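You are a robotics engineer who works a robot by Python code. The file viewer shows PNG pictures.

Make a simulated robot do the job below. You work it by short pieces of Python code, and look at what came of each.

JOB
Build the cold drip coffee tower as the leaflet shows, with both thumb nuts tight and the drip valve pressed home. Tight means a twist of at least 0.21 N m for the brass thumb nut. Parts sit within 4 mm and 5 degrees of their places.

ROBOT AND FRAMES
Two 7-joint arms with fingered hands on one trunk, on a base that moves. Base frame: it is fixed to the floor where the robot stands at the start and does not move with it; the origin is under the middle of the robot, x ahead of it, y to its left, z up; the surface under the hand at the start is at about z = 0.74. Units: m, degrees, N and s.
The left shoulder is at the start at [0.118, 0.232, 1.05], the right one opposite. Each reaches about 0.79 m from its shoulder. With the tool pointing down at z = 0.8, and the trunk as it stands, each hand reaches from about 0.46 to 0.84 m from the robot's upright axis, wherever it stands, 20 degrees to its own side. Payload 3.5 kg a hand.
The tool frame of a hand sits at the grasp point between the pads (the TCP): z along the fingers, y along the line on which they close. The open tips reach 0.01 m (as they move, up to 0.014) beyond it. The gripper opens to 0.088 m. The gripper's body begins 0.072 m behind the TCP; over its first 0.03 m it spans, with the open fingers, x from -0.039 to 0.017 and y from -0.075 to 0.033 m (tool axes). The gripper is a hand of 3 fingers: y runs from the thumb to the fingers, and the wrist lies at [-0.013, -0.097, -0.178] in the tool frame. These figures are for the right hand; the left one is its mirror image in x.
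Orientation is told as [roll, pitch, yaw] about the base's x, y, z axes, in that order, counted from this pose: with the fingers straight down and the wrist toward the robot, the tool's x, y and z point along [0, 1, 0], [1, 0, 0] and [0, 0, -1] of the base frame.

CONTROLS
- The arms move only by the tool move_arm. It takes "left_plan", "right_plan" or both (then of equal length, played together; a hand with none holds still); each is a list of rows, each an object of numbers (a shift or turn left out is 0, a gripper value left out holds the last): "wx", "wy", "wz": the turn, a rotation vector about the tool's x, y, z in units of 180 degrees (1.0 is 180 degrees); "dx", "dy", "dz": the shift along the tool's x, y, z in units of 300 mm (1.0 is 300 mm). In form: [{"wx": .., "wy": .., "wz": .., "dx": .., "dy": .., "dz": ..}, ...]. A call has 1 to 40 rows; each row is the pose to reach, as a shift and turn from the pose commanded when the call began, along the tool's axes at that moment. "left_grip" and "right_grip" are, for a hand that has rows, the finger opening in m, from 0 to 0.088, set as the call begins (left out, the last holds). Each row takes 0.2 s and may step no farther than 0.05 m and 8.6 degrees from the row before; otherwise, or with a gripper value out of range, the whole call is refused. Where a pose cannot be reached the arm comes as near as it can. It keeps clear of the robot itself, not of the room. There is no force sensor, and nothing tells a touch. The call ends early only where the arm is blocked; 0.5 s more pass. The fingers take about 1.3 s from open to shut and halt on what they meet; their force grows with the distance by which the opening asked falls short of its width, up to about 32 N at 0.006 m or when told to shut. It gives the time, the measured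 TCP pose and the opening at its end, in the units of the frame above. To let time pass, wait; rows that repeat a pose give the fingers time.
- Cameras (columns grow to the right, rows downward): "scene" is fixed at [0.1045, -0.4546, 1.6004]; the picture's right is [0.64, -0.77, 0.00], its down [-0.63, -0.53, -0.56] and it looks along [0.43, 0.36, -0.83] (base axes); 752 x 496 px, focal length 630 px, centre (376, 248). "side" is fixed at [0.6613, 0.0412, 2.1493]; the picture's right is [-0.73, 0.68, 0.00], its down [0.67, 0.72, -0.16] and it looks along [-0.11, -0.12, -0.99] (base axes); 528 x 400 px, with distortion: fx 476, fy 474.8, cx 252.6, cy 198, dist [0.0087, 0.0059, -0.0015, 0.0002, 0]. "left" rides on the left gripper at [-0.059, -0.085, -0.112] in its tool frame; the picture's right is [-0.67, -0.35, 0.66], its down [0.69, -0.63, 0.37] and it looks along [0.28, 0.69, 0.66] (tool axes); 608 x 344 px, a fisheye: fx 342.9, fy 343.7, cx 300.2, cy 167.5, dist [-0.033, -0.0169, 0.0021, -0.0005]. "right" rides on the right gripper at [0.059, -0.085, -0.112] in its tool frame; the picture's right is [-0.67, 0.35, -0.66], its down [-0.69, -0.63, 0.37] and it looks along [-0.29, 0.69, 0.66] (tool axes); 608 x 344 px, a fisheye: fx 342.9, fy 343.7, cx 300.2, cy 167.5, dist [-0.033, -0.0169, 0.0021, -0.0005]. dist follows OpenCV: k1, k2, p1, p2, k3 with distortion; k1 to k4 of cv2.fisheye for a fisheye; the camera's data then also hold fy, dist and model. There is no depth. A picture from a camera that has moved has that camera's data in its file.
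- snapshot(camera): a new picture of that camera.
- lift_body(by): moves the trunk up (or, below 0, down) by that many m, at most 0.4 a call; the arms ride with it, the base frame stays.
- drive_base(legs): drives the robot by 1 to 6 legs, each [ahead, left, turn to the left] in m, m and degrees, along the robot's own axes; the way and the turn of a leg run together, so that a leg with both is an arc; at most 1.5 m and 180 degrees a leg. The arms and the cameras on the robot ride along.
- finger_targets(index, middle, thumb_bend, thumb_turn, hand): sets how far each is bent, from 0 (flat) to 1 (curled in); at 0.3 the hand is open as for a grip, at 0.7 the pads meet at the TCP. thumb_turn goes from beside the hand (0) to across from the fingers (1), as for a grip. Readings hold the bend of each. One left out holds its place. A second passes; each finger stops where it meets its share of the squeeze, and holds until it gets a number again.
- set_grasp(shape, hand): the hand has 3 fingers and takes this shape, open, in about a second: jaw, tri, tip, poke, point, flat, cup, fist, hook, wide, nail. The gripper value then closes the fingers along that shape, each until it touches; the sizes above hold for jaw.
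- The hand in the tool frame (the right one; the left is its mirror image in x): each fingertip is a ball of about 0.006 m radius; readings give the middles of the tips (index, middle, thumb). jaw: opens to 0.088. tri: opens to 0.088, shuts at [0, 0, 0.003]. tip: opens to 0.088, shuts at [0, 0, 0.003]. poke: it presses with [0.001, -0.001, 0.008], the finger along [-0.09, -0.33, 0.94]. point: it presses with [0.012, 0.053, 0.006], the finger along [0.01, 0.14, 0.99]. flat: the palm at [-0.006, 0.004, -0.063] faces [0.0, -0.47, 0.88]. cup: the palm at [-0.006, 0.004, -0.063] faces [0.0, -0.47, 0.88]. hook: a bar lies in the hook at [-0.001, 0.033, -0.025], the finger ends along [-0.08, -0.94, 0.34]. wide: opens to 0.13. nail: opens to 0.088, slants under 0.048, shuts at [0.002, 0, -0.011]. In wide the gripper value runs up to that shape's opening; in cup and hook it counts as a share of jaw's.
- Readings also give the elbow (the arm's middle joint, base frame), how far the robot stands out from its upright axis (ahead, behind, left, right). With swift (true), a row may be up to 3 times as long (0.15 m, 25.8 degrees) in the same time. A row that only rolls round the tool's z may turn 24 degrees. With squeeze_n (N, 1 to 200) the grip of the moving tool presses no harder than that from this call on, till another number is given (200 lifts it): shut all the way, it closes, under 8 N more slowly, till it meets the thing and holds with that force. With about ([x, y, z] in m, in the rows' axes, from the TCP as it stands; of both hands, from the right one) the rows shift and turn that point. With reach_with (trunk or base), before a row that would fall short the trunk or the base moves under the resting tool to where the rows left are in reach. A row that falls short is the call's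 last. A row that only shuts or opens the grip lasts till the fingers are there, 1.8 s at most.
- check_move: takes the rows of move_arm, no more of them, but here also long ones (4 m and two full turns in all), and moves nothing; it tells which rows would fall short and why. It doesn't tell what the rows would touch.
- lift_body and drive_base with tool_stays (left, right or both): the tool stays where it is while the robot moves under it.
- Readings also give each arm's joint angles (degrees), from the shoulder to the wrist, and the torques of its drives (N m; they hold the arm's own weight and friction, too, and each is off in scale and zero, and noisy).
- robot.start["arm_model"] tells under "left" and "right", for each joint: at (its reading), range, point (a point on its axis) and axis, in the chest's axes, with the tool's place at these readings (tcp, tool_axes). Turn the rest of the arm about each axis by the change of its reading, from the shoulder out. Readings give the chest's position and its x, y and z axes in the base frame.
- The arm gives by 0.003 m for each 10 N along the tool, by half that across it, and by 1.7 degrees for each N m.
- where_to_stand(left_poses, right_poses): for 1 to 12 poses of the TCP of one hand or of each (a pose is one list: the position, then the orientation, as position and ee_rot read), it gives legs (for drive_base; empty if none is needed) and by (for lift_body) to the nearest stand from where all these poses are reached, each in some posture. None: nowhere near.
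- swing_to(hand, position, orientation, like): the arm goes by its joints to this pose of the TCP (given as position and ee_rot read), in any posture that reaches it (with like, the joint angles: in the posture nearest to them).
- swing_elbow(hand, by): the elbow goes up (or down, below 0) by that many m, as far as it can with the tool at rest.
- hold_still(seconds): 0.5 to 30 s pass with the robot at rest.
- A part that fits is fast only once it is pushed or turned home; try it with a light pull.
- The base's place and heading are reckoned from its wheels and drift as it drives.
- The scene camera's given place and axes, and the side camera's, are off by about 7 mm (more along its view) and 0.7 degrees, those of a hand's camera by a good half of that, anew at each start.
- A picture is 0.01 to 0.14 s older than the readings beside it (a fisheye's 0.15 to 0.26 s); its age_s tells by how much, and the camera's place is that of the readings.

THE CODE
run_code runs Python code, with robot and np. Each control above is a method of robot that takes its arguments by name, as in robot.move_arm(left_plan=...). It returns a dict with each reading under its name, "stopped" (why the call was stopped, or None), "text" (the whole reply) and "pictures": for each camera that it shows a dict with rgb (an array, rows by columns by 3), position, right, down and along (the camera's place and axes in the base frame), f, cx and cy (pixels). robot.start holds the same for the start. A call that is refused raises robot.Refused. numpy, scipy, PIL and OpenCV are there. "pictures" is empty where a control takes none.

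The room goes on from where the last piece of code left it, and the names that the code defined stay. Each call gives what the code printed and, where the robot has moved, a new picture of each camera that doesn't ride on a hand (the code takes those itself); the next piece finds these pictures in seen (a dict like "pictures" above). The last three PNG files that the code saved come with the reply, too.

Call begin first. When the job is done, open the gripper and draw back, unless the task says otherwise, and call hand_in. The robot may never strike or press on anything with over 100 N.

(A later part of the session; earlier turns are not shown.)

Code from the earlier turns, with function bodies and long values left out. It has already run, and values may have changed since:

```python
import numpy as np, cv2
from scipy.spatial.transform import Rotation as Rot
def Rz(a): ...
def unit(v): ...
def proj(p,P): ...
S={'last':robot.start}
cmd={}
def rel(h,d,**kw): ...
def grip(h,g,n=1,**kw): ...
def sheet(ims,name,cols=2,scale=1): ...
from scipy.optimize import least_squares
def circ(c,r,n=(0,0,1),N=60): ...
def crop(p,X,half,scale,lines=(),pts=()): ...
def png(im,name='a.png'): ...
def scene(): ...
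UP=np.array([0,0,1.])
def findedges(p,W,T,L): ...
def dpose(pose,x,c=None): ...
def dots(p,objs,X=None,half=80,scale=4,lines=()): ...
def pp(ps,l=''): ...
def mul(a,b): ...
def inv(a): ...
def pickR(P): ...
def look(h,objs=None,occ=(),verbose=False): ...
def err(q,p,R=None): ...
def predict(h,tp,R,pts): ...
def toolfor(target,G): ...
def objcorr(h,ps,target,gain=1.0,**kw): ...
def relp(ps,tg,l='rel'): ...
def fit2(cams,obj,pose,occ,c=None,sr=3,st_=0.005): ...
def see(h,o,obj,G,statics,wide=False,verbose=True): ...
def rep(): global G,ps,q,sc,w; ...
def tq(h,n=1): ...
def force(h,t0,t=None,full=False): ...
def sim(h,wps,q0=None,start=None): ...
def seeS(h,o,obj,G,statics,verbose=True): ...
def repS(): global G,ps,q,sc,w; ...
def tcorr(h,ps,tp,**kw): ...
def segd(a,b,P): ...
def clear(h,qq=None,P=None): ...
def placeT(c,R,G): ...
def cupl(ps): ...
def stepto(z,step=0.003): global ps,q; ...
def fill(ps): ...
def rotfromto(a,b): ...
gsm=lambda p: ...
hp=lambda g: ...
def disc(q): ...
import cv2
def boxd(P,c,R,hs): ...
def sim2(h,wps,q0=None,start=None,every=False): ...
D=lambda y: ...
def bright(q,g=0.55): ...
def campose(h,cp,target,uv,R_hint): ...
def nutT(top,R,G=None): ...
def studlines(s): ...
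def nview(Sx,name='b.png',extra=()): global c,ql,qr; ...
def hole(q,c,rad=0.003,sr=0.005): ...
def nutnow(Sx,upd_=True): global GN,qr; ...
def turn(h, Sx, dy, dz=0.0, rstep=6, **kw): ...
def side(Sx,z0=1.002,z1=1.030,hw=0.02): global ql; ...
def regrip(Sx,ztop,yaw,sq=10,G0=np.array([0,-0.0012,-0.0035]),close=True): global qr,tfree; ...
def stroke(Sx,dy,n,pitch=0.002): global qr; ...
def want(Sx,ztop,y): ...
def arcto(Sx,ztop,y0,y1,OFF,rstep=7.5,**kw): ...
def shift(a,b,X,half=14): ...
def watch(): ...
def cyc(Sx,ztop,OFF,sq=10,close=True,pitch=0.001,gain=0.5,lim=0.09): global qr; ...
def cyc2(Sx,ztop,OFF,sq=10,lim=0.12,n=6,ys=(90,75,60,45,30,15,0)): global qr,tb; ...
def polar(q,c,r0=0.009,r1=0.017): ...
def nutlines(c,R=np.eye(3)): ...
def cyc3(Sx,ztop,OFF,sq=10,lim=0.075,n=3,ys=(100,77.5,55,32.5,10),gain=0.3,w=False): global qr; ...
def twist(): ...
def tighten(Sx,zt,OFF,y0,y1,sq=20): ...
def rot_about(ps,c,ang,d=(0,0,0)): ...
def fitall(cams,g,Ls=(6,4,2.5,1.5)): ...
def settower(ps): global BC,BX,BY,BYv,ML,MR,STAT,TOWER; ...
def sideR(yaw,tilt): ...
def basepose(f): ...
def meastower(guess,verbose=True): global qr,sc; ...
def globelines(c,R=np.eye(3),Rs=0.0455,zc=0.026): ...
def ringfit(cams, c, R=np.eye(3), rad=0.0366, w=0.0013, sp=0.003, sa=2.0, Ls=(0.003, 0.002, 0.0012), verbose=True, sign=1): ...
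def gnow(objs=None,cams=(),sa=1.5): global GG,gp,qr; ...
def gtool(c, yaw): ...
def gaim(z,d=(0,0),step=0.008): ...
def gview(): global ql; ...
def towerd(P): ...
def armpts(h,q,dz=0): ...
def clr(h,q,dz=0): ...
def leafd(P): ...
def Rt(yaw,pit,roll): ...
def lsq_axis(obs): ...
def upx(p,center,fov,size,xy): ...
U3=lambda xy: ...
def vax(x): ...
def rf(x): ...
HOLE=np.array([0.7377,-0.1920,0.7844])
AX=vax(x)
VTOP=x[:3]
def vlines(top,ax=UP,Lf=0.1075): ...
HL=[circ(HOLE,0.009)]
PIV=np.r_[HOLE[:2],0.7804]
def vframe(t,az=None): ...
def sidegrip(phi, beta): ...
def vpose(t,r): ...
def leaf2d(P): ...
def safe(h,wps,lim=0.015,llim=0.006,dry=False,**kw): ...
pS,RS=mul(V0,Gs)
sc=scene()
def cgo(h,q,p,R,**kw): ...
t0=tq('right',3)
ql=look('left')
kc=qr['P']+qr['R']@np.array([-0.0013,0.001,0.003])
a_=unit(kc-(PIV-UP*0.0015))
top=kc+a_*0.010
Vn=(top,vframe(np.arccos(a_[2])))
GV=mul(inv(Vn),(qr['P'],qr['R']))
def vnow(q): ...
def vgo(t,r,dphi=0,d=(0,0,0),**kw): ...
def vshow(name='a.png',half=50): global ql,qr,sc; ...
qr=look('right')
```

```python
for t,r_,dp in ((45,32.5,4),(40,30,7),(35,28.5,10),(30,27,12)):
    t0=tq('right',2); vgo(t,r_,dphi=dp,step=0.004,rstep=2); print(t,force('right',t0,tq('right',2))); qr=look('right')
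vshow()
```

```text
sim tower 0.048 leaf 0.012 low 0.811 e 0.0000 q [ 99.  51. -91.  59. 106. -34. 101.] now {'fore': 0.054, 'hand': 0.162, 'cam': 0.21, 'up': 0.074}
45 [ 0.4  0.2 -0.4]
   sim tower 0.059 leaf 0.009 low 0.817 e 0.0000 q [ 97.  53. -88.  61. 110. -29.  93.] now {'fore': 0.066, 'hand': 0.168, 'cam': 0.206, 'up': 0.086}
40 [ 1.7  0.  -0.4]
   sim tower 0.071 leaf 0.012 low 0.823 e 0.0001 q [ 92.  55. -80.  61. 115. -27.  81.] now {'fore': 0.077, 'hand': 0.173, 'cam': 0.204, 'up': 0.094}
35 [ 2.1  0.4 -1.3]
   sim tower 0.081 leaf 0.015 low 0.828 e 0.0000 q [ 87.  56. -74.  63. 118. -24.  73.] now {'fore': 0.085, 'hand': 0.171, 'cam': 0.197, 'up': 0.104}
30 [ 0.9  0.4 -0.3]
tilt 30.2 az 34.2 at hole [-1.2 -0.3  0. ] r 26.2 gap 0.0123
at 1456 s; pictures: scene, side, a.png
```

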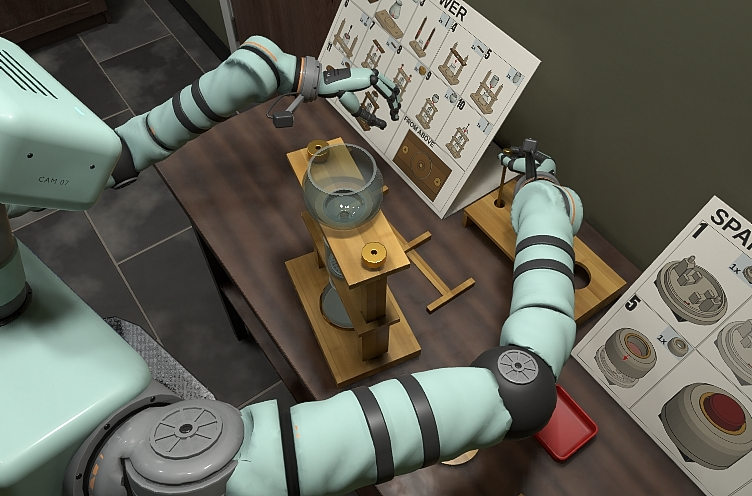

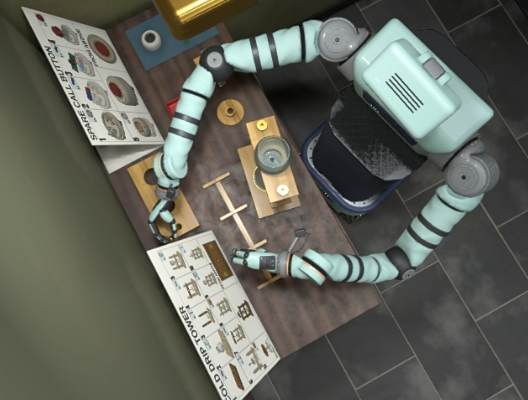

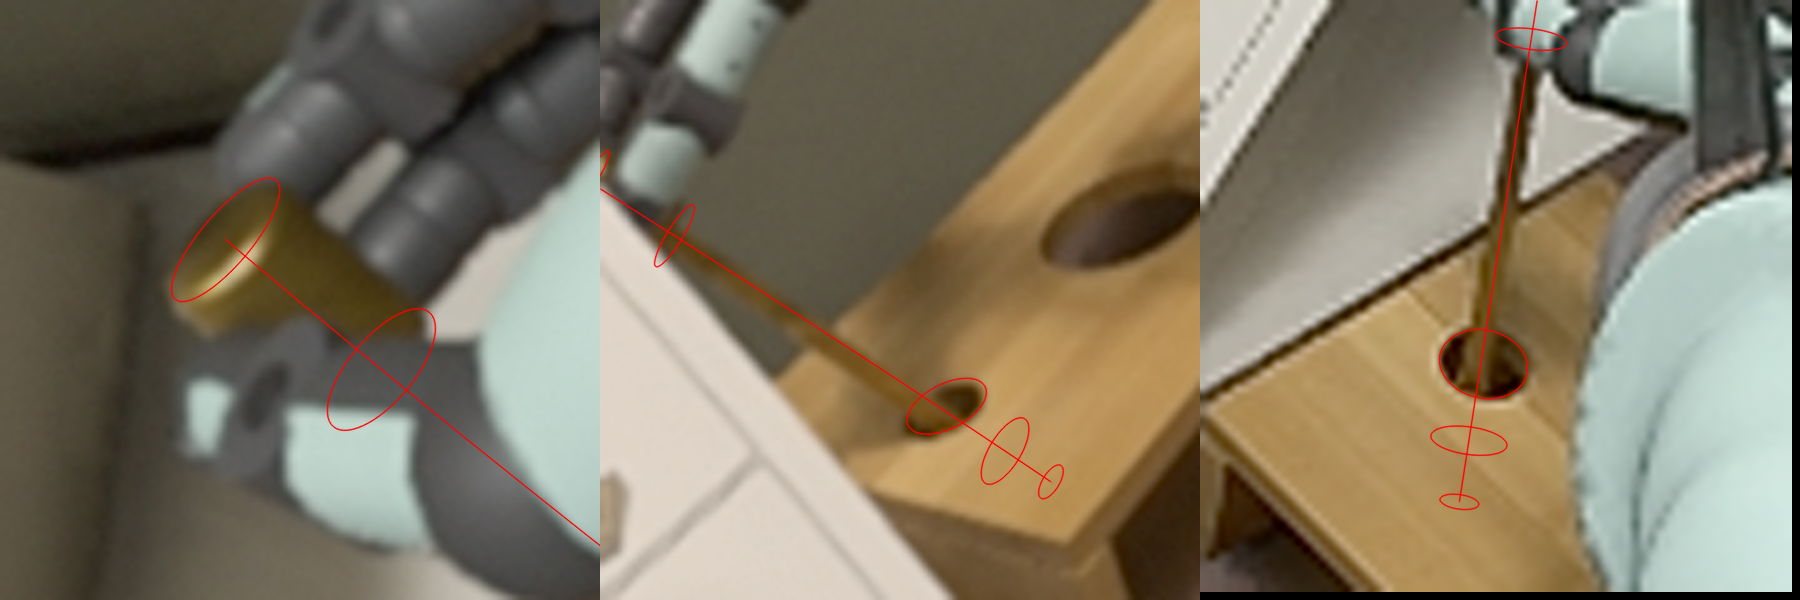

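```python
def stemfit(cams,top,a,s0=0.026,s1=0.085,rad=0.0025,sp=0.0015,sa=3.0,Ls=(0.006,0.003),verbose=True):
    e1=unit(np.cross(a,[1,0,0])); e2=np.cross(a,e1); x=np.zeros(4); sig=np.r_[sp,sp,np.radians([sa,sa])]
    ln=lambda x:(top+x[0]*e1+x[1]*e2,unit(a+x[2]*e1+x[3]*e2))
    S0=s0 if isinstance(s0,(list,tuple)) else [s0]*len(cams); S1=s1 if isinstance(s1,(list,tuple)) else [s1]*len(cams)
    for L in Ls:
        tp,aa=ln(x); M=[]
        for q,b0,b1 in zip(cams,S0,S1):
            ss=np.arange(b0,b1,0.002); P=tp-np.outer(ss,aa); n=np.cross(aa,P-q['position']); n/=np.linalg.norm(n,axis=1)[:,None]
            dd=rad/8; k=15; o=np.arange(-L-k*dd,L+k*dd,dd); uv=proj(q,P[:,None]+n[:,None]*o[None,:,None]).astype(np.float32)
            im=q['rgb'].astype(np.float32); g=np.log(im[...,2]+6)-0.5*np.log(im[...,0]+6)
            pr=cv2.remap(g,uv[...,0],uv[...,1],cv2.INTER_CUBIC); ps=cv2.blur(pr,(9,1))
            s=np.minimum(pr[:,:-2*k],pr[:,2*k:])*0.6+0.4*np.maximum(pr[:,:-2*k],pr[:,2*k:])-ps[:,k:-k]; j=s.argmax(1); i=np.arange(len(ss))
            ok=(s[i,j]>0.08)&(j>0)&(j<s.shape[1]-1); U=uv[i,j+k]; t=uv[i,j+k+1]-U; t/=np.linalg.norm(t,axis=1)[:,None]
            M.append((q,ss[ok],U[ok],t[ok]))
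        def res(x):
            tp,aa=ln(x); return np.concatenate([((proj(q,tp-np.outer(s_,aa))-U)*t).sum(1) for q,s_,U,t in M if len(s_)])
        def f(x):
            r=res(x)/0.4; return np.r_[np.sign(r)*np.sqrt(np.log1p(r*r))*0.7,x/sig]
        x=least_squares(f,x,x_scale=sig).x
    tp,aa=ln(x)
    if verbose: print('stem n',[len(m[1]) for m in M],'med %.2f'%np.median(np.abs(res(x))),'dtop',((tp-top)*1000).round(1),'axis deg',np.degrees(aa[:2]).round(1),'was',np.degrees(a[:2]).round(1))
    return tp,aa
def vupd(cams,**kw):
    global GV
    c_,F=vnow(qr); tp,aa=stemfit(cams,c_,F[:,2],**kw); GV=mul(inv((tp,rotfromto(F[:,2],aa)@F)),(qr['P'],qr['R'])); return tp,aa
vupd([ql,sc],s0=0.028,s1=0.078)
for t,r_,dp in ((22,25.5,12),(15,24.5,12),(7,23.5,10),(0,23,8)):
    t0=tq('right',2); vgo(t,r_,dphi=dp,step=0.005,rstep=2); print(t,force('right',t0,tq('right',2))); qr=look('right')
vshow('b.png'); vupd([ql,sc]); vshow()
```

```text
stem n [25, 25] med 0.16 dtop [ 0.7 -1.  -0. ] axis deg [23.3 14.4] was [23.8 16.2]
   sim tower 0.089 leaf 0.008 low 0.835 e 0.0001 q [ 81.  58. -67.  67. 118. -18.  65.] now {'fore': 0.093, 'hand': 0.163, 'cam': 0.186, 'up': 0.116}
22 [ 0.9 -0.2  0. ]
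   sim tower 0.094 leaf 0.009 low 0.842 e 0.0001 q [ 72.  57. -57.  71. 120. -14.  55.] now {'fore': 0.095, 'hand': 0.155, 'cam': 0.176, 'up': 0.125}
15 [ 3.5  0.9 -1.1]
   sim tower 0.093 leaf 0.016 low 0.839 e 0.0001 q [ 62.  55. -44.  75. 119.  -9.  44.] now {'fore': 0.092, 'hand': 0.14, 'cam': 0.163, 'up': 0.136}
7 [ 2.8  0.5 -0.4]
   sim tower 0.081 leaf 0.028 low 0.832 e 0.0001 q [ 53.  47. -28.  76. 118. -11.  33.] now {'fore': 0.081, 'hand': 0.125, 'cam': 0.146, 'up': 0.141}
0 [ 2.1 -0.5  0.2]
tilt 0.2 az 119.7 at hole [0.  2.1 0. ] r 24.2 gap 0.0117
stem n [30, 18] med 0.16 dtop [-0.7  1.  -0. ] axis deg [ 2.7 -0.4] was [-0.1  0.1]
tilt 2.7 az -8.1 at hole [-5.3  4.   0. ] r 24.1 gap 0.0117
at 1474 s; pictures: scene, side, b.png, a.png
```

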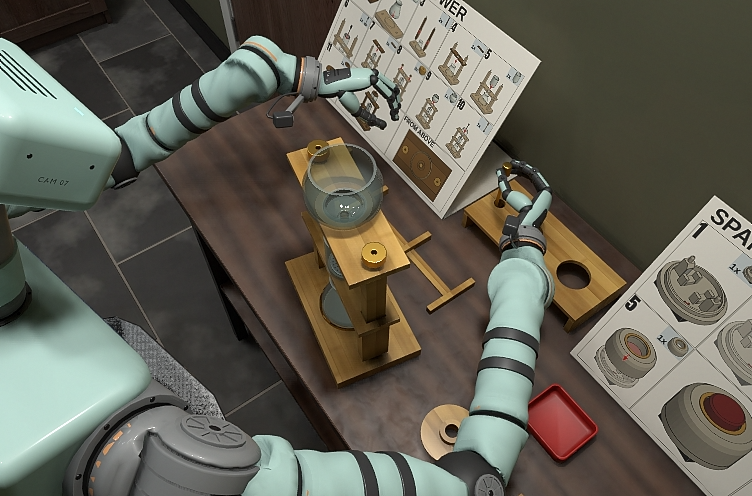

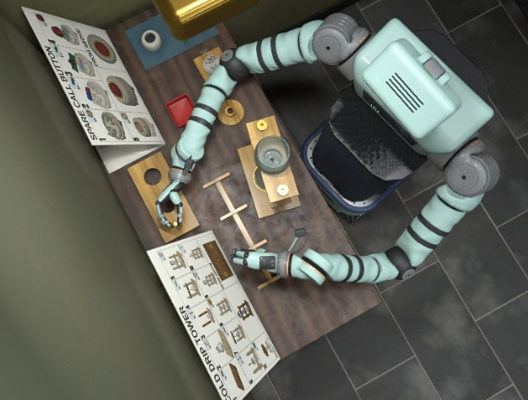

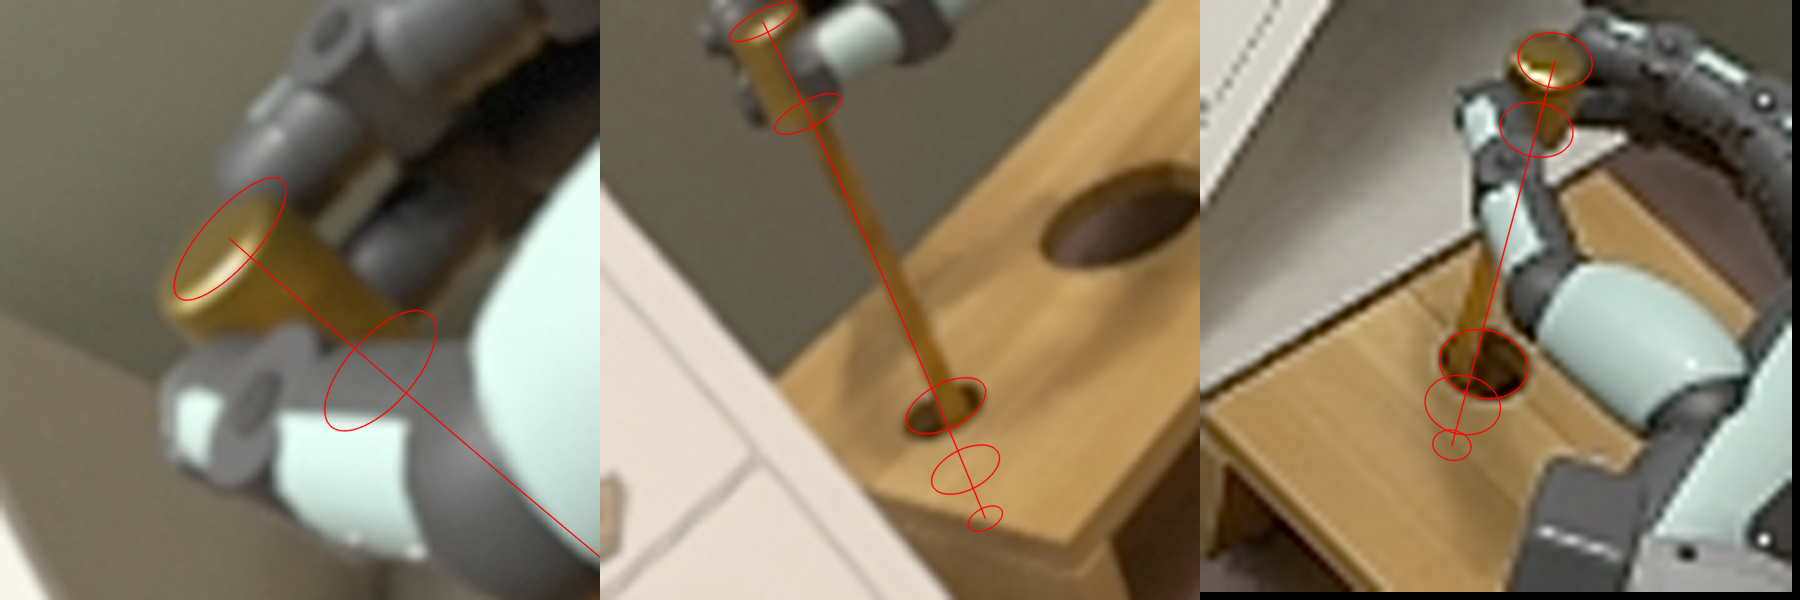

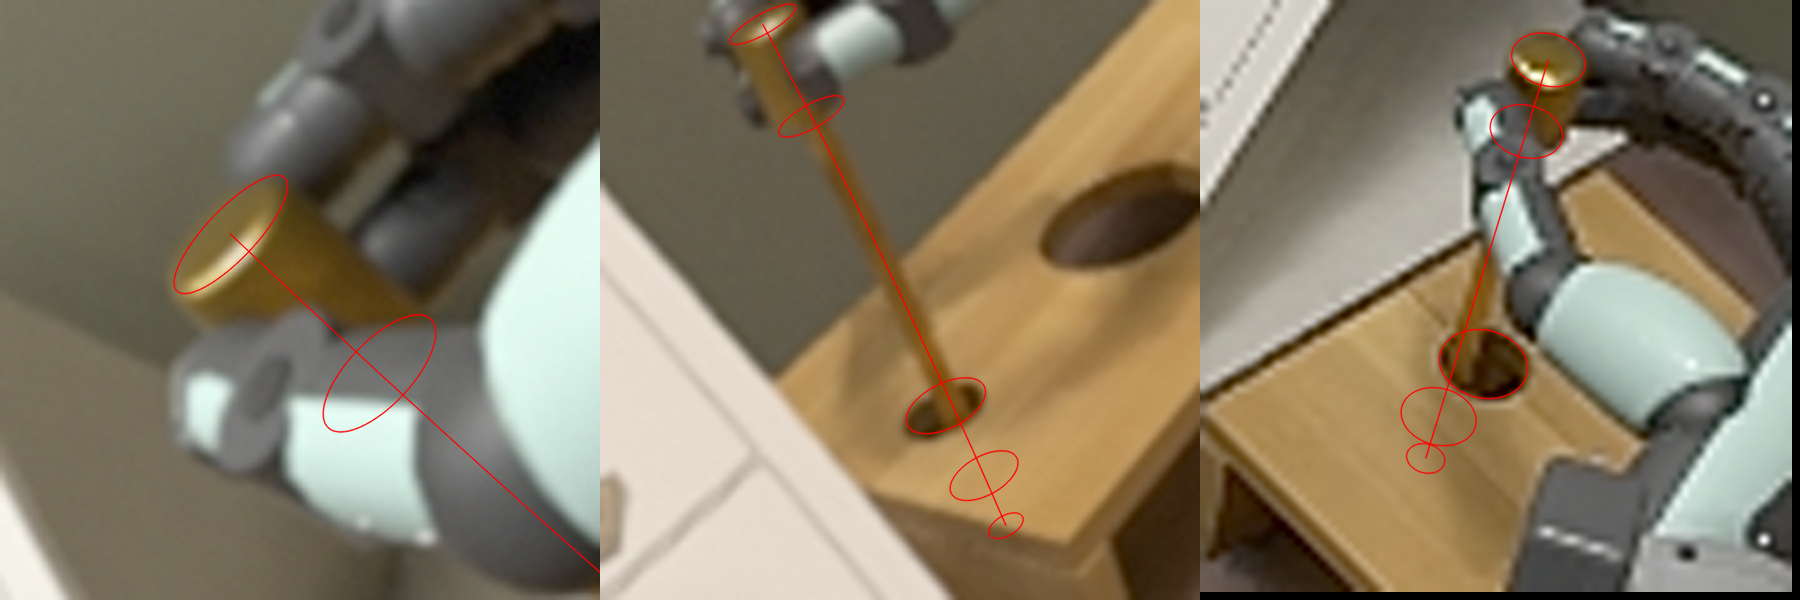

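```python
HS=HOLE.copy()
def vcenter(ztop,gain=1.0,d=(0,0)):
    c_,F=vnow(qr); tgt=(np.r_[HS[:2]+np.array(d),ztop],rotfromto(F[:,2],UP)@F); p,R=mul(tgt,GV)
    p=qr['P']+(p-qr['P'])*np.array([gain,gain,1]); R=Rot.from_rotvec(gain*Rot.from_matrix(R@qr['R'].T).as_rotvec()).as_matrix()@qr['R']
    return cgo('right',qr,p,R,quiet=True,step=0.002,rstep=1)
def vmeas(**kw):
    global qr,ql,sc
    qr=look('right'); ql=look('left'); sc=scene(); tp,aa=vupd([ql,sc],verbose=False,**kw)
    print('top',((tp-HS)*1000).round(1),'z %.4f'%tp[2],'tip',((tp-aa*0.1195-HS)[:2]*1000).round(1),'axis',np.degrees(aa[:2]).round(1),'tips',(qr['tips']*1000).round(1).tolist()); return tp,aa
KW=dict(s0=[0.026,0.062],s1=[0.085,0.088])
for i in range(3):
    vcenter(0.8765,gain=0.8); tp,aa=vmeas(**KW)
    if np.linalg.norm((tp-aa*0.1195-HS)[:2])<0.0012: break
vshow()
```

```text
sim tower 0.078 leaf 0.033 low 0.832 e 0.0000 q [ 51.  43. -22.  75. 118. -15.  29.] now {'fore': 0.078, 'hand': 0.128, 'cam': 0.146, 'up': 0.137}
top [-1.1  0.1 93.2] z 0.8776 tip [-0.4 -1. ] axis [-0.3  0.5] tips [[7.1, 12.1, 2.7], [-6.7, 12.6, 3.1], [0.4, -10.7, 2.5]]
tilt 0.6 az 122.5 at hole [-0.6 -0.8  0. ] r 22.3 gap 0.012
at 1477 s; pictures: scene, side, a.png
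```

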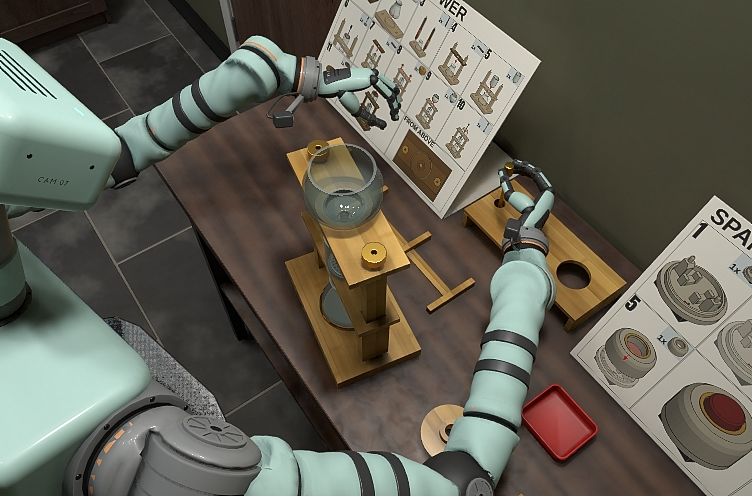

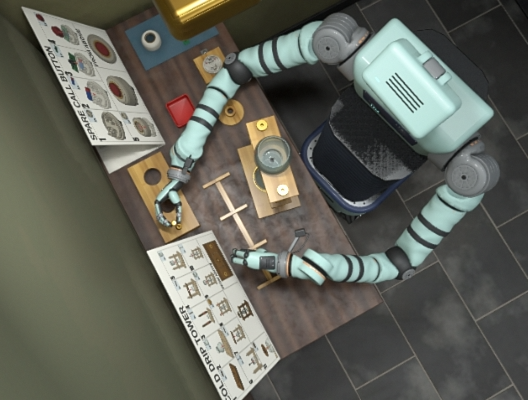

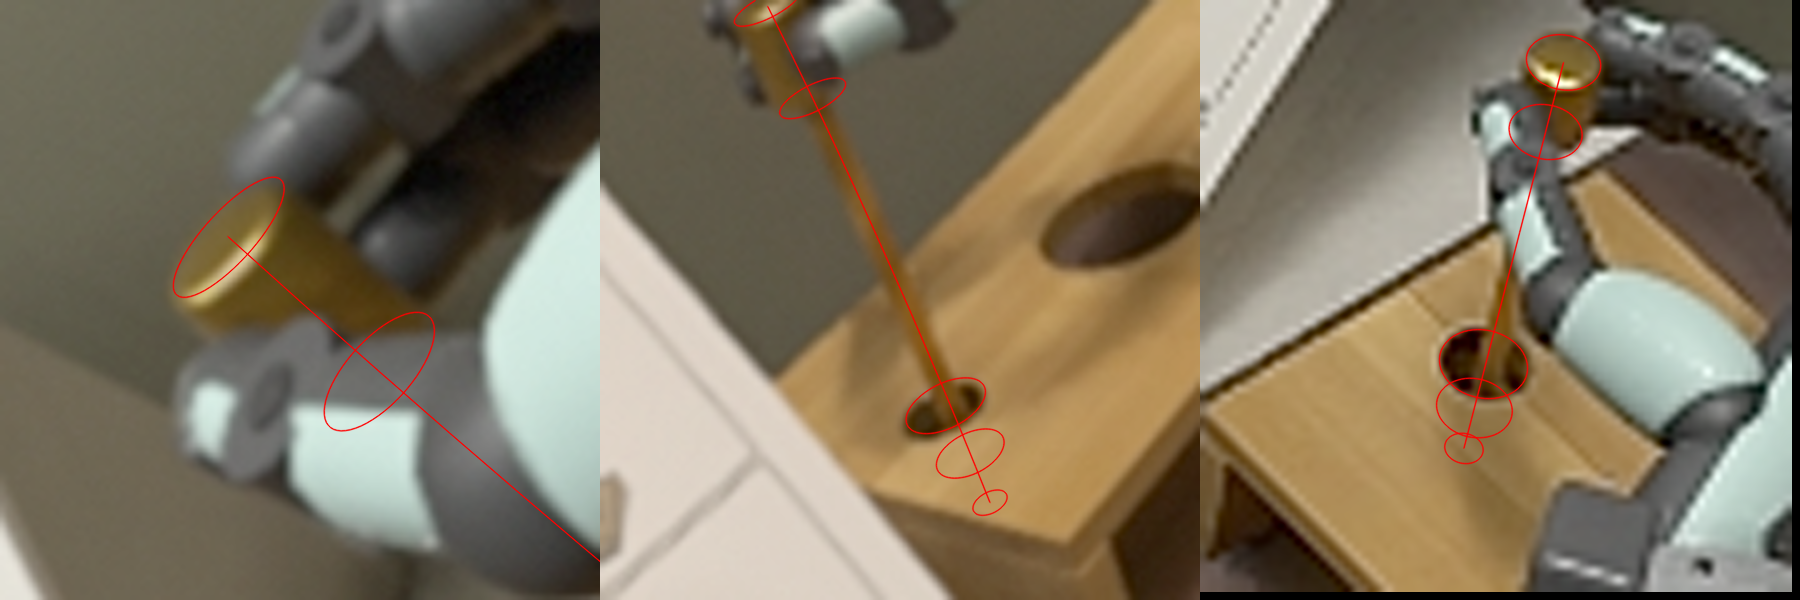

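```python
t0=tq('right',3)
for z in (0.874,0.8715,0.869,0.866,0.863,0.8605,0.859):
    tp,aa=vmeas(**dict(s0=[0.026,0.06],s1=[min(0.085,z-0.792),min(0.088,z-0.787)]))
    vcenter(z,gain=0.5); F=force('right',t0,tq('right',2)); print('   z',z,'F',F)
    if F[2]>2.5: break
tp,aa=vmeas(s0=[0.026,0.058],s1=[0.07,0.074]); vshow()
```

```text
top [-1.2  0.6 93.2] z 0.8776 tip [-2.1 -1.5] axis [0.4 1. ] tips [[8.3, 11.7, 3.5], [-6.7, 12.6, 3.1], [0.4, -10.7, 2.5]]
   sim tower 0.076 leaf 0.032 low 0.828 e 0.0000 q [ 50.  41. -20.  74. 119. -16.  27.] now {'fore': 0.076, 'hand': 0.13, 'cam': 0.148, 'up': 0.134}
   z 0.874 F [ 0.3 -0.   0. ]
top [ 0.5  0.1 90.4] z 0.8748 tip [-0.4  1.7] axis [ 0.4 -0.8] tips [[8.3, 11.7, 3.5], [-8.1, 11.3, 2.8], [0.4, -10.7, 2.5]]
   sim tower 0.075 leaf 0.033 low 0.824 e 0.0000 q [ 50.  41. -19.  73. 119. -17.  25.] now {'fore': 0.076, 'hand': 0.131, 'cam': 0.148, 'up': 0.133}
   z 0.8715 F [ 0.8 -0.3 -0. ]
top [-0.1 -0.2 87.5] z 0.8719 tip [ 0.2 -0.4] axis [-0.2  0.1] tips [[8.3, 11.7, 3.5], [-8.1, 11.3, 2.8], [0.4, -10.7, 2.5]]
   sim tower 0.074 leaf 0.032 low 0.822 e 0.0000 q [ 50.  40. -18.  73. 119. -17.  25.] now {'fore': 0.075, 'hand': 0.131, 'cam': 0.148, 'up': 0.132}
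   z 0.869 F [ 0.  -0.5  0. ]
top [-0.7  0.  85.3] z 0.8697 tip [ 2.1 -0.9] axis [-1.3  0.4] tips [[8.3, 11.7, 3.5], [-8.1, 11.3, 2.8], [0.2, -10.4, 1.9]]
   sim tower 0.074 leaf 0.032 low 0.819 e 0.0000 q [ 50.  40. -19.  73. 119. -17.  25.] now {'fore': 0.074, 'hand': 0.131, 'cam': 0.149, 'up': 0.131}
   z 0.866 F [-0.3 -0.8  0. ]
top [ 0.6  0.5 80.3] z 0.8647 tip [1.7 0. ] axis [-0.5  0.2] tips [[7.5, 12.2, 3.7], [-6.8, 13.4, 2.9], [0.2, -10.4, 1.9]]
   sim tower 0.074 leaf 0.033 low 0.817 e 0.0001 q [ 50.  40. -19.  73. 119. -17.  25.] now {'fore': 0.075, 'hand': 0.13, 'cam': 0.149, 'up': 0.132}
   z 0.863 F [-0.  -0.8  0.2]
top [ 0.3  0.3 79. ] z 0.8634 tip [-0.   0.3] axis [0.2 0. ] tips [[8.1, 11.8, 3.6], [-7.4, 12.1, 2.8], [0.2, -10.4, 1.9]]
   sim tower 0.073 leaf 0.033 low 0.814 e 0.0000 q [ 49.  39. -18.  72. 120. -18.  24.] now {'fore': 0.074, 'hand': 0.129, 'cam': 0.148, 'up': 0.132}
   z 0.8605 F [ 0.3 -0.5  0.2]
top [-0.4  0.5 76.4] z 0.8608 tip [-0.7  0.4] axis [0.1 0. ] tips [[8.1, 11.8, 3.6], [-7.4, 12.1, 2.8], [0.2, -10.4, 1.9]]
   sim tower 0.072 leaf 0.033 low 0.812 e 0.0000 q [ 49.  39. -17.  72. 120. -18.  24.] now {'fore': 0.073, 'hand': 0.13, 'cam': 0.149, 'up': 0.131}
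   z 0.859 F [ 0.5 -0.8  2.5]
top [-0.3 -0.3 74.9] z 0.8593 tip [-1.3  0.7] axis [ 0.5 -0.5] tips [[8.3, 13.2, 3.7], [-7.9, 13.1, 3.5], [0.6, -10.2, 1.7]]
tilt 0.7 az -44.2 at hole [-1.   0.4  0. ] r 40.5 gap 0.0114
at 1500 s; pictures: scene, side, a.png
```

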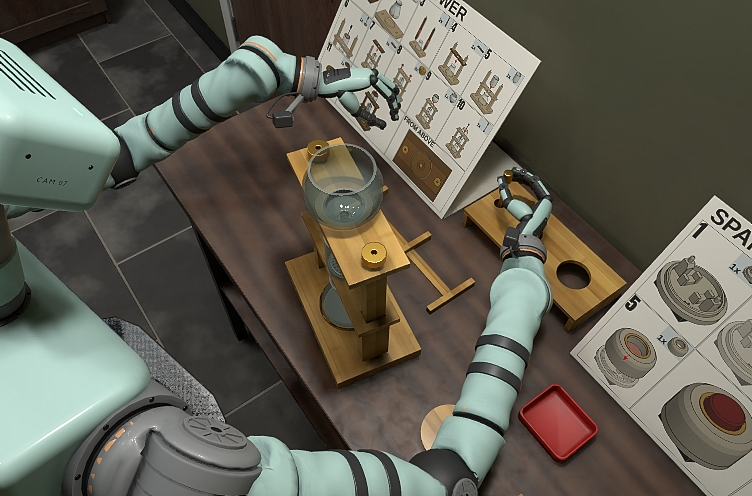

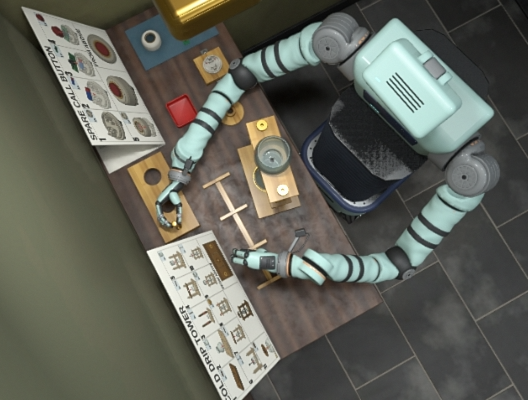

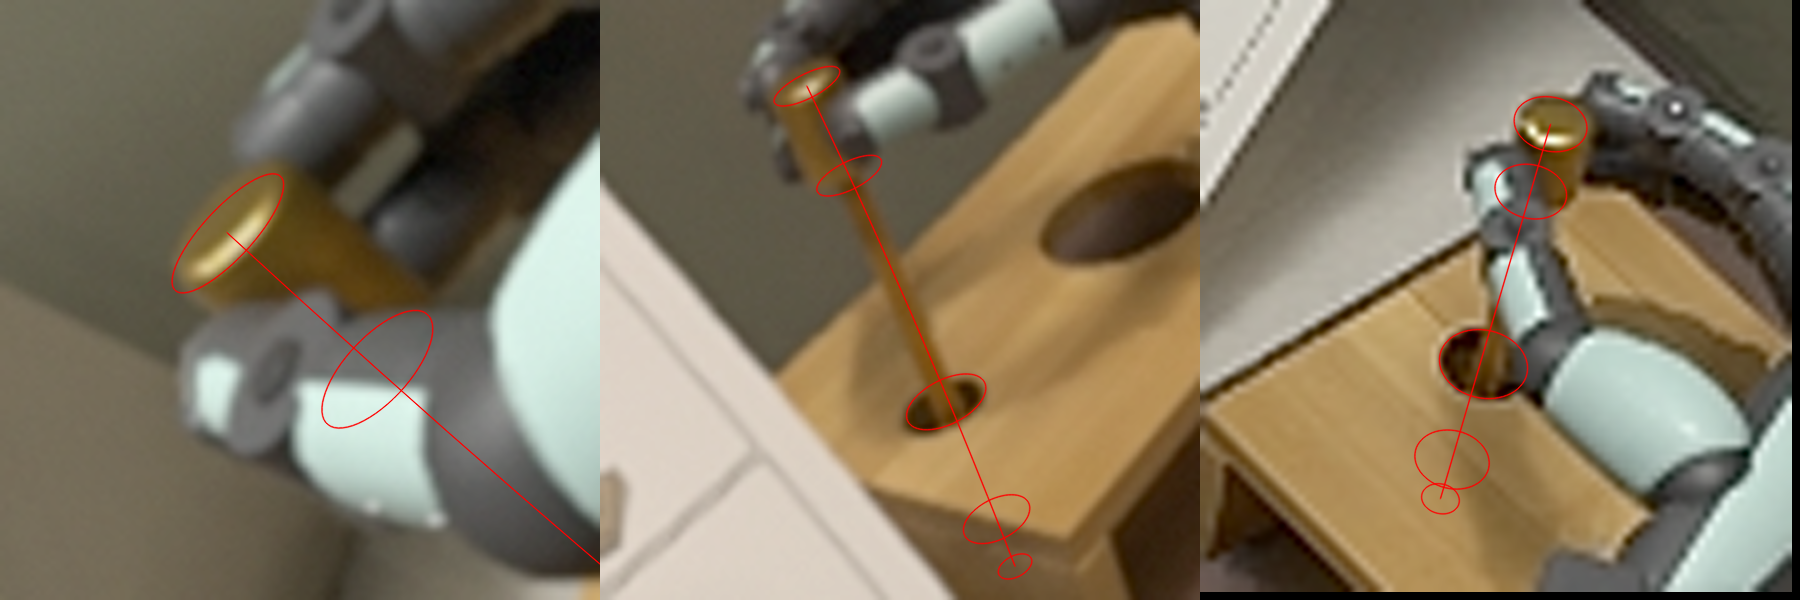

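```python
rel('right',[0,0,0.0005],quiet=True)
grip('right',0.034,quiet=True)
Rr=cmd['right'][1]
safe('right',[(cmd['right'][0]-Rr[:,2]*0.05+UP*0.005,Rr)],step=0.01,quiet=True)
qr=look('right'); ql=look('left'); sc=scene()
tp,aa=stemfit([ql,sc],np.r_[HOLE[:2],0.8603],UP,s0=0.026,s1=0.07)
print(tp,(tp-aa*0.1195-HOLE)*1000)
L=vlines(tp,aa,0.1067)+HL
sheet([crop(bright(qr,0.7),tp-aa*0.02,60,5,lines=L),crop(bright(ql,0.7),HOLE+UP*0.025,60,5,lines=L),crop(bright(sc,0.7),HOLE+UP*0.02,37,8,lines=L)],'a.png',cols=3)
for yaw,pit,roll in ((-5,0,0),(0,0,0),(0,-3,0),(0,0,4),(5,0,0),(10,0,0)):
    R=Rt(yaw,pit,roll); print(yaw,pit,roll,end=' ')
    safe('right',[([0.68,-0.27,0.93],None),([0.68,-0.27,0.95],R),([0.735,-0.195,0.90],R),([0.7377,-0.192,0.853],R)],dry=True)
```

```text
sim tower 0.080 leaf 0.033 low 0.814 e 0.0000 q [ 44.  42. -12.  75. 124. -24.  24.] now {'fore': 0.105, 'hand': 0.144, 'cam': 0.151, 'up': 0.154}
stem n [23, 21] med 0.17 dtop [ 0.5 -0.7  0. ] axis deg [-0.3 -0.3] was [0. 0.]
[ 0.7382 -0.1927  0.8603] [  1.1325  -0.1322 -43.5969]
-5 0 0    sim tower 0.038 leaf 0.015 low 0.830 e 0.0002 q [ 96.  50. -70.  68.  83. -76.  72.]
0 0 0    sim tower 0.041 leaf 0.014 low 0.830 e 0.0002 q [ 94.  50. -66.  68.  83. -74.  64.]
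0 -3 0    sim tower 0.042 leaf 0.015 low 0.830 e 0.0002 q [ 93.  51. -67.  71.  79. -72.  67.]
0 0 4    sim tower 0.047 leaf 0.019 low 0.830 e 0.0002 q [ 93.  51. -64.  68.  85. -72.  63.]
5 0 0    sim tower 0.044 leaf 0.011 low 0.830 e 0.0001 q [ 92.  50. -63.  67.  84. -73.  57.]
10 0 0    sim tower 0.046 leaf 0.008 low 0.830 e 0.0001 q [ 91.  50. -60.  67.  86. -72.  49.]
at 1504 s; pictures: scene, side, a.png
```

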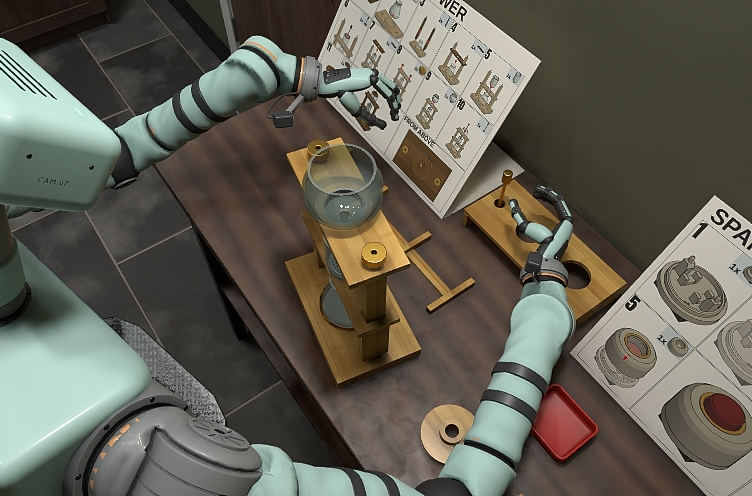

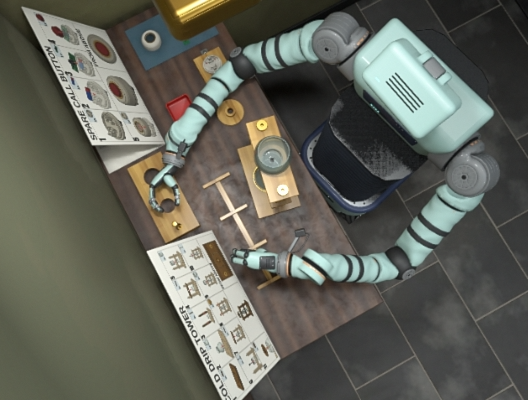

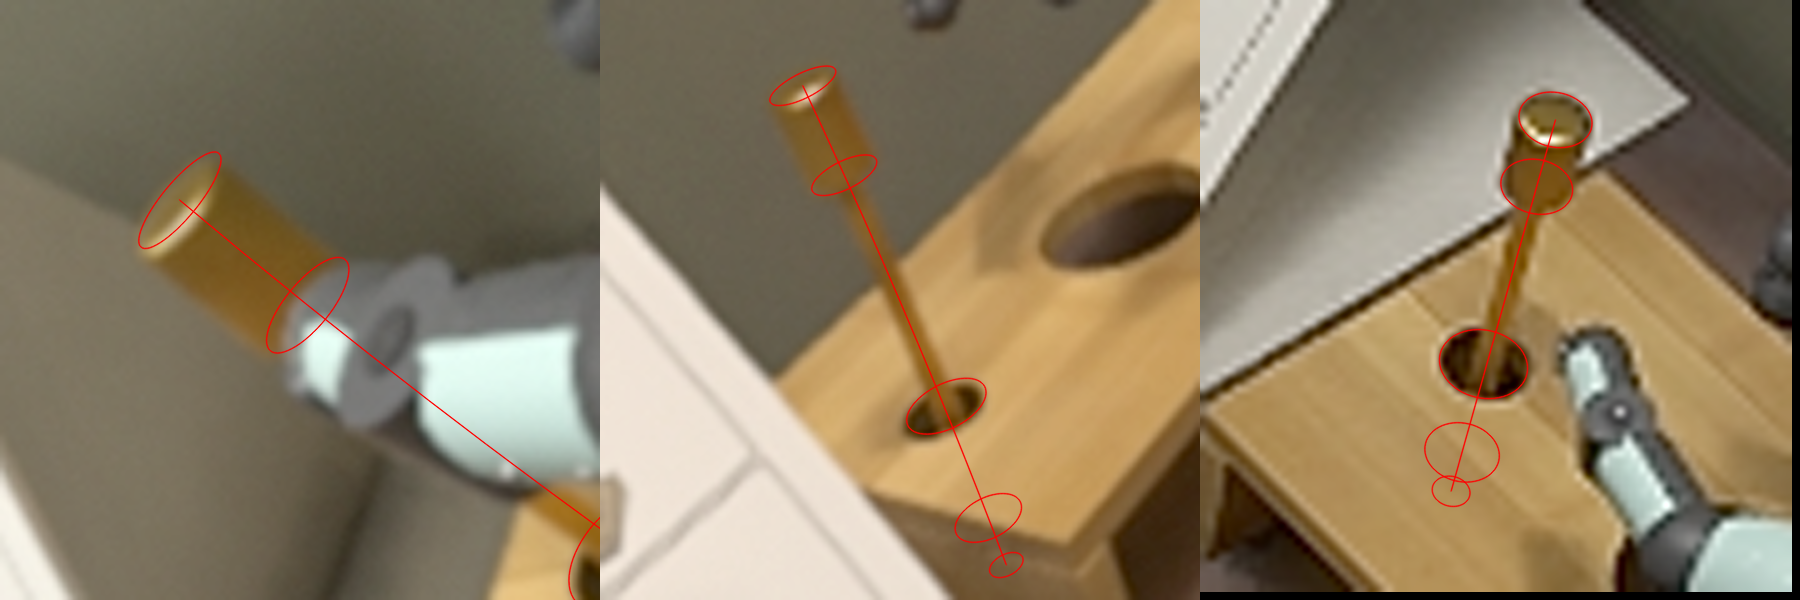

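```python
VT=tp.copy(); RV=Rt(-4,0,0); KN=VT-UP*0.0095+np.array([-0.0003,0.0003,0]); tpV=KN+UP*0.003
safe('right',[([0.68,-0.27,0.93],None),([0.68,-0.27,0.95],RV),(tpV+np.array([-0.003,-0.003,0.045]),RV)],step=0.02,rstep=5,grip=0.034)
qr=look('right'); cgo('right',qr,tpV+UP*0.012,RV,step=0.01,quiet=True)
qr=look('right'); cgo('right',qr,tpV,RV,step=0.004,quiet=True)
qr=look('right'); print((qr['P']-tpV)*1000)
if np.linalg.norm(qr['P']-tpV)>0.0008:
    rel('right',(tpV-qr['P'])*0.8,quiet=True); qr=look('right'); print((qr['P']-tpV)*1000)
ql=look('left'); tp,aa=stemfit([qr,ql],VT,UP,s0=[0.035,0.026],s1=0.07); print(qr['R'].T@(tp-aa*0.0095-qr['P'])*1000)
L=vlines(tp,aa,0.1067)+HL
sheet([crop(bright(qr,0.7),tp-aa*0.03,75,4,lines=L),crop(bright(ql,0.7),HOLE+UP*0.045,60,5,lines=L)],'a.png',cols=2)
```

```text
right t 1510.9 pos [ 0.7324 -0.1954  0.897 ] rpy [0.1, 0.2, -4.0] gap 0.0323 err mm [-2.5  0.  -1.8] deg [ 0.1  0.2 -0. ]
   q [101.1, 53.0, -70.8, 71.0, 89.0, -79.5, 71.6] tq [16.62, 3.35, 5.26, 0.74, -0.31, 0.03, 0.01] bend [0.55, 0.55, 0.55, 1.0] elbow [0.3969, -0.3622, 1.059]
   sim tower 0.052 leaf 0.019 low 0.830 e 0.0000 q [100.  52. -68.  69.  88. -80.  70.] now {'fore': 0.057, 'hand': 0.118, 'cam': 0.122, 'up': 0.082}
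   sim tower 0.043 leaf 0.017 low 0.862 e 0.0001 q [ 98.  50. -72.  67.  85. -75.  70.] now {'fore': 0.045, 'hand': 0.123, 'cam': 0.126, 'up': 0.073}
   sim tower 0.041 leaf 0.016 low 0.849 e 0.0000 q [ 97.  50. -72.  68.  83. -74.  71.] now {'fore': 0.042, 'hand': 0.121, 'cam': 0.125, 'up': 0.073}
[0.1107 0.891  1.2373]
[ 0.1004 -0.6303  0.6029]
stem n [18, 23] med 0.32 dtop [ 0.9 -1.9  0. ] axis deg [-2.4  1.4] was [0. 0.]
[-1.7584  1.5686  3.5985]
at 1516 s; pictures: scene, side, a.png
```

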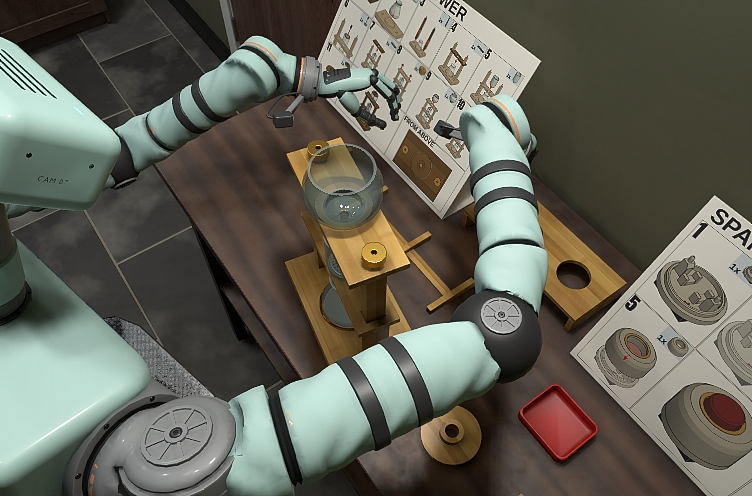

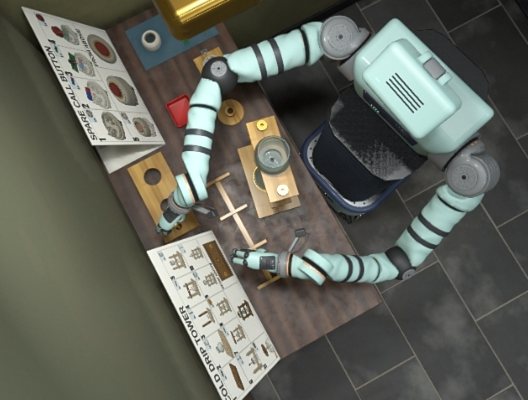

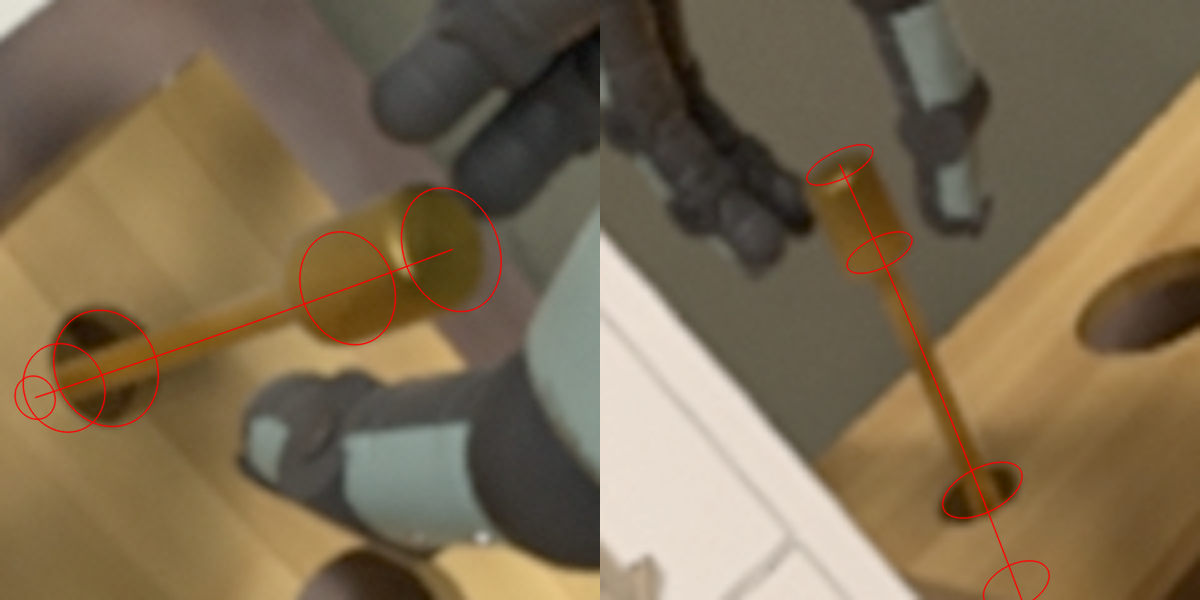

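```python
rel('right',[0,0.0003,-0.0006],quiet=True)
grip('right',0.0,squeeze_n=8,quiet=True)
qr=look('right'); qg=qr; P0=qr['P'].copy(); R0_=qr['R'].copy(); print(qr['tips'],(P0-tpV)*1000)
GV=mul(inv((VT+np.array([-0.0003,0.0004,0]),np.eye(3))),(qr['P'],qr['R']))
def holeview(name='a.png',keep=None):
    global qr,ql
    qr=look('right'); ql=look('left'); c_,F=vnow(qr); a=F[:,2]; fl=c_-a*0.1057
    print('top',((c_-HOLE)*1000).round(1),'flange',((fl-HOLE)*1000).round(1),'tips',(qr['tips']*1000).round(1).tolist())
    L=[circ(HOLE,0.009),circ(HOLE-UP*0.008,0.009)]
    ims=[crop(bright(qr,0.5),HOLE,25,12),crop(bright(qr,0.5),HOLE,25,12,lines=L+[circ(fl,0.008,a),circ(fl,0.0025,a)]),crop(bright(ql,0.7),HOLE+UP*0.04,60,5,lines=vlines(c_,a,0.1067)+HL)]
    sheet(ims,name,cols=3)
for dz in (0.006,0.012,0.017):
    cgo('right',qr,P0+UP*dz,R0_,step=0.003,quiet=True); qr=look('right'); print((qr['P']-P0)*1000)
holeview()
```

```text
[[ 0.0066  0.0101  0.0042]
 [-0.0064  0.0079  0.0022]
 [ 0.0005 -0.012   0.0029]] [ 0.5429 -2.2226 -1.2175]
   sim tower 0.042 leaf 0.017 low 0.854 e 0.0001 q [ 97.  50. -71.  68.  84. -74.  71.] now {'fore': 0.043, 'hand': 0.122, 'cam': 0.126, 'up': 0.074}
[0.5165 1.5028 5.2479]
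   sim tower 0.044 leaf 0.020 low 0.860 e 0.0001 q [ 98.  51. -71.  69.  85. -75.  71.] now {'fore': 0.046, 'hand': 0.122, 'cam': 0.126, 'up': 0.077}
[-0.29   -0.7079 11.0985]
   sim tower 0.045 leaf 0.018 low 0.866 e 0.0001 q [ 98.  51. -71.  68.  85. -76.  71.] now {'fore': 0.046, 'hand': 0.122, 'cam': 0.126, 'up': 0.075}
[ 0.3425  1.4408 18.838 ]
top [ 0.5  1.  94.7] flange [  0.8   0.9 -11. ] tips [[7.7, 9.2, 2.4], [-8.3, 5.9, 3.5], [1.2, -11.7, 3.1]]
at 1524 s; pictures: scene, side, a.png
```

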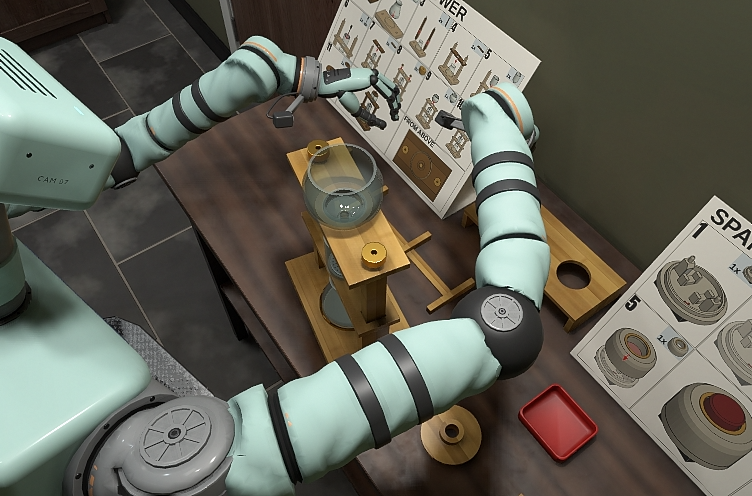

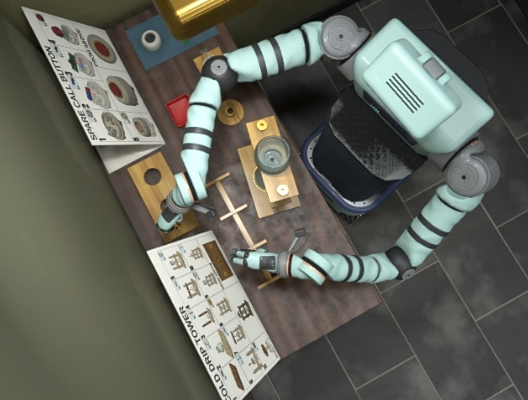

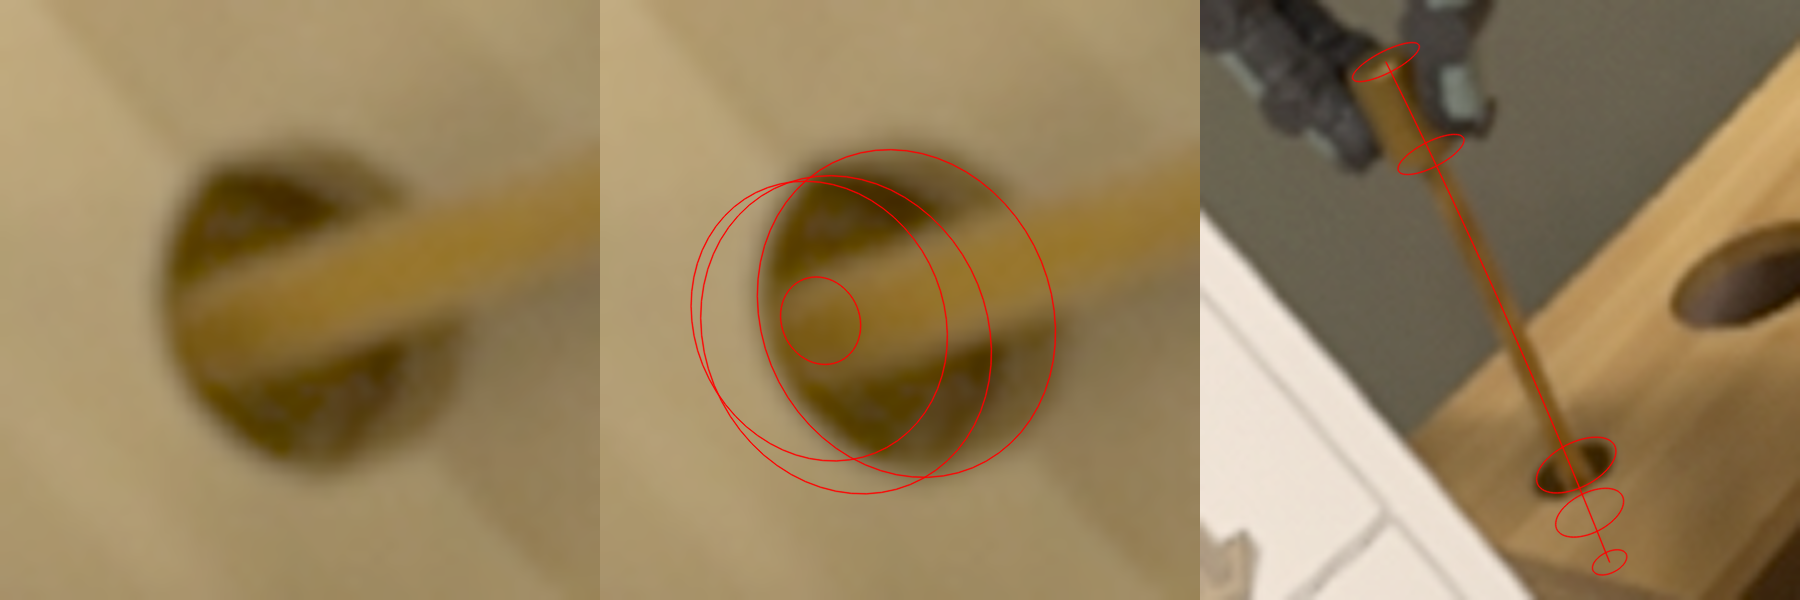

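```python
import inspect
holeview('a.png'); t0=tq('right',3); print(t0, qr['P'], cmd['right'][0]); png(bright(ql,0.8)['rgb'],'b.png') if False else None
```

```text
top [ 0.5  1.  94.7] flange [  0.8   0.9 -11. ] tips [[7.7, 9.2, 2.4], [-7.1, 6.9, 3.9], [1.2, -11.7, 3.1]]
[16.4667  4.2767  5.42    0.7967 -0.3433  0.06   -0.02  ] [ 0.7388 -0.1933  0.8714] [ 0.7392 -0.1951  0.8716]
at 1527 s; pictures: scene, side, a.png
```

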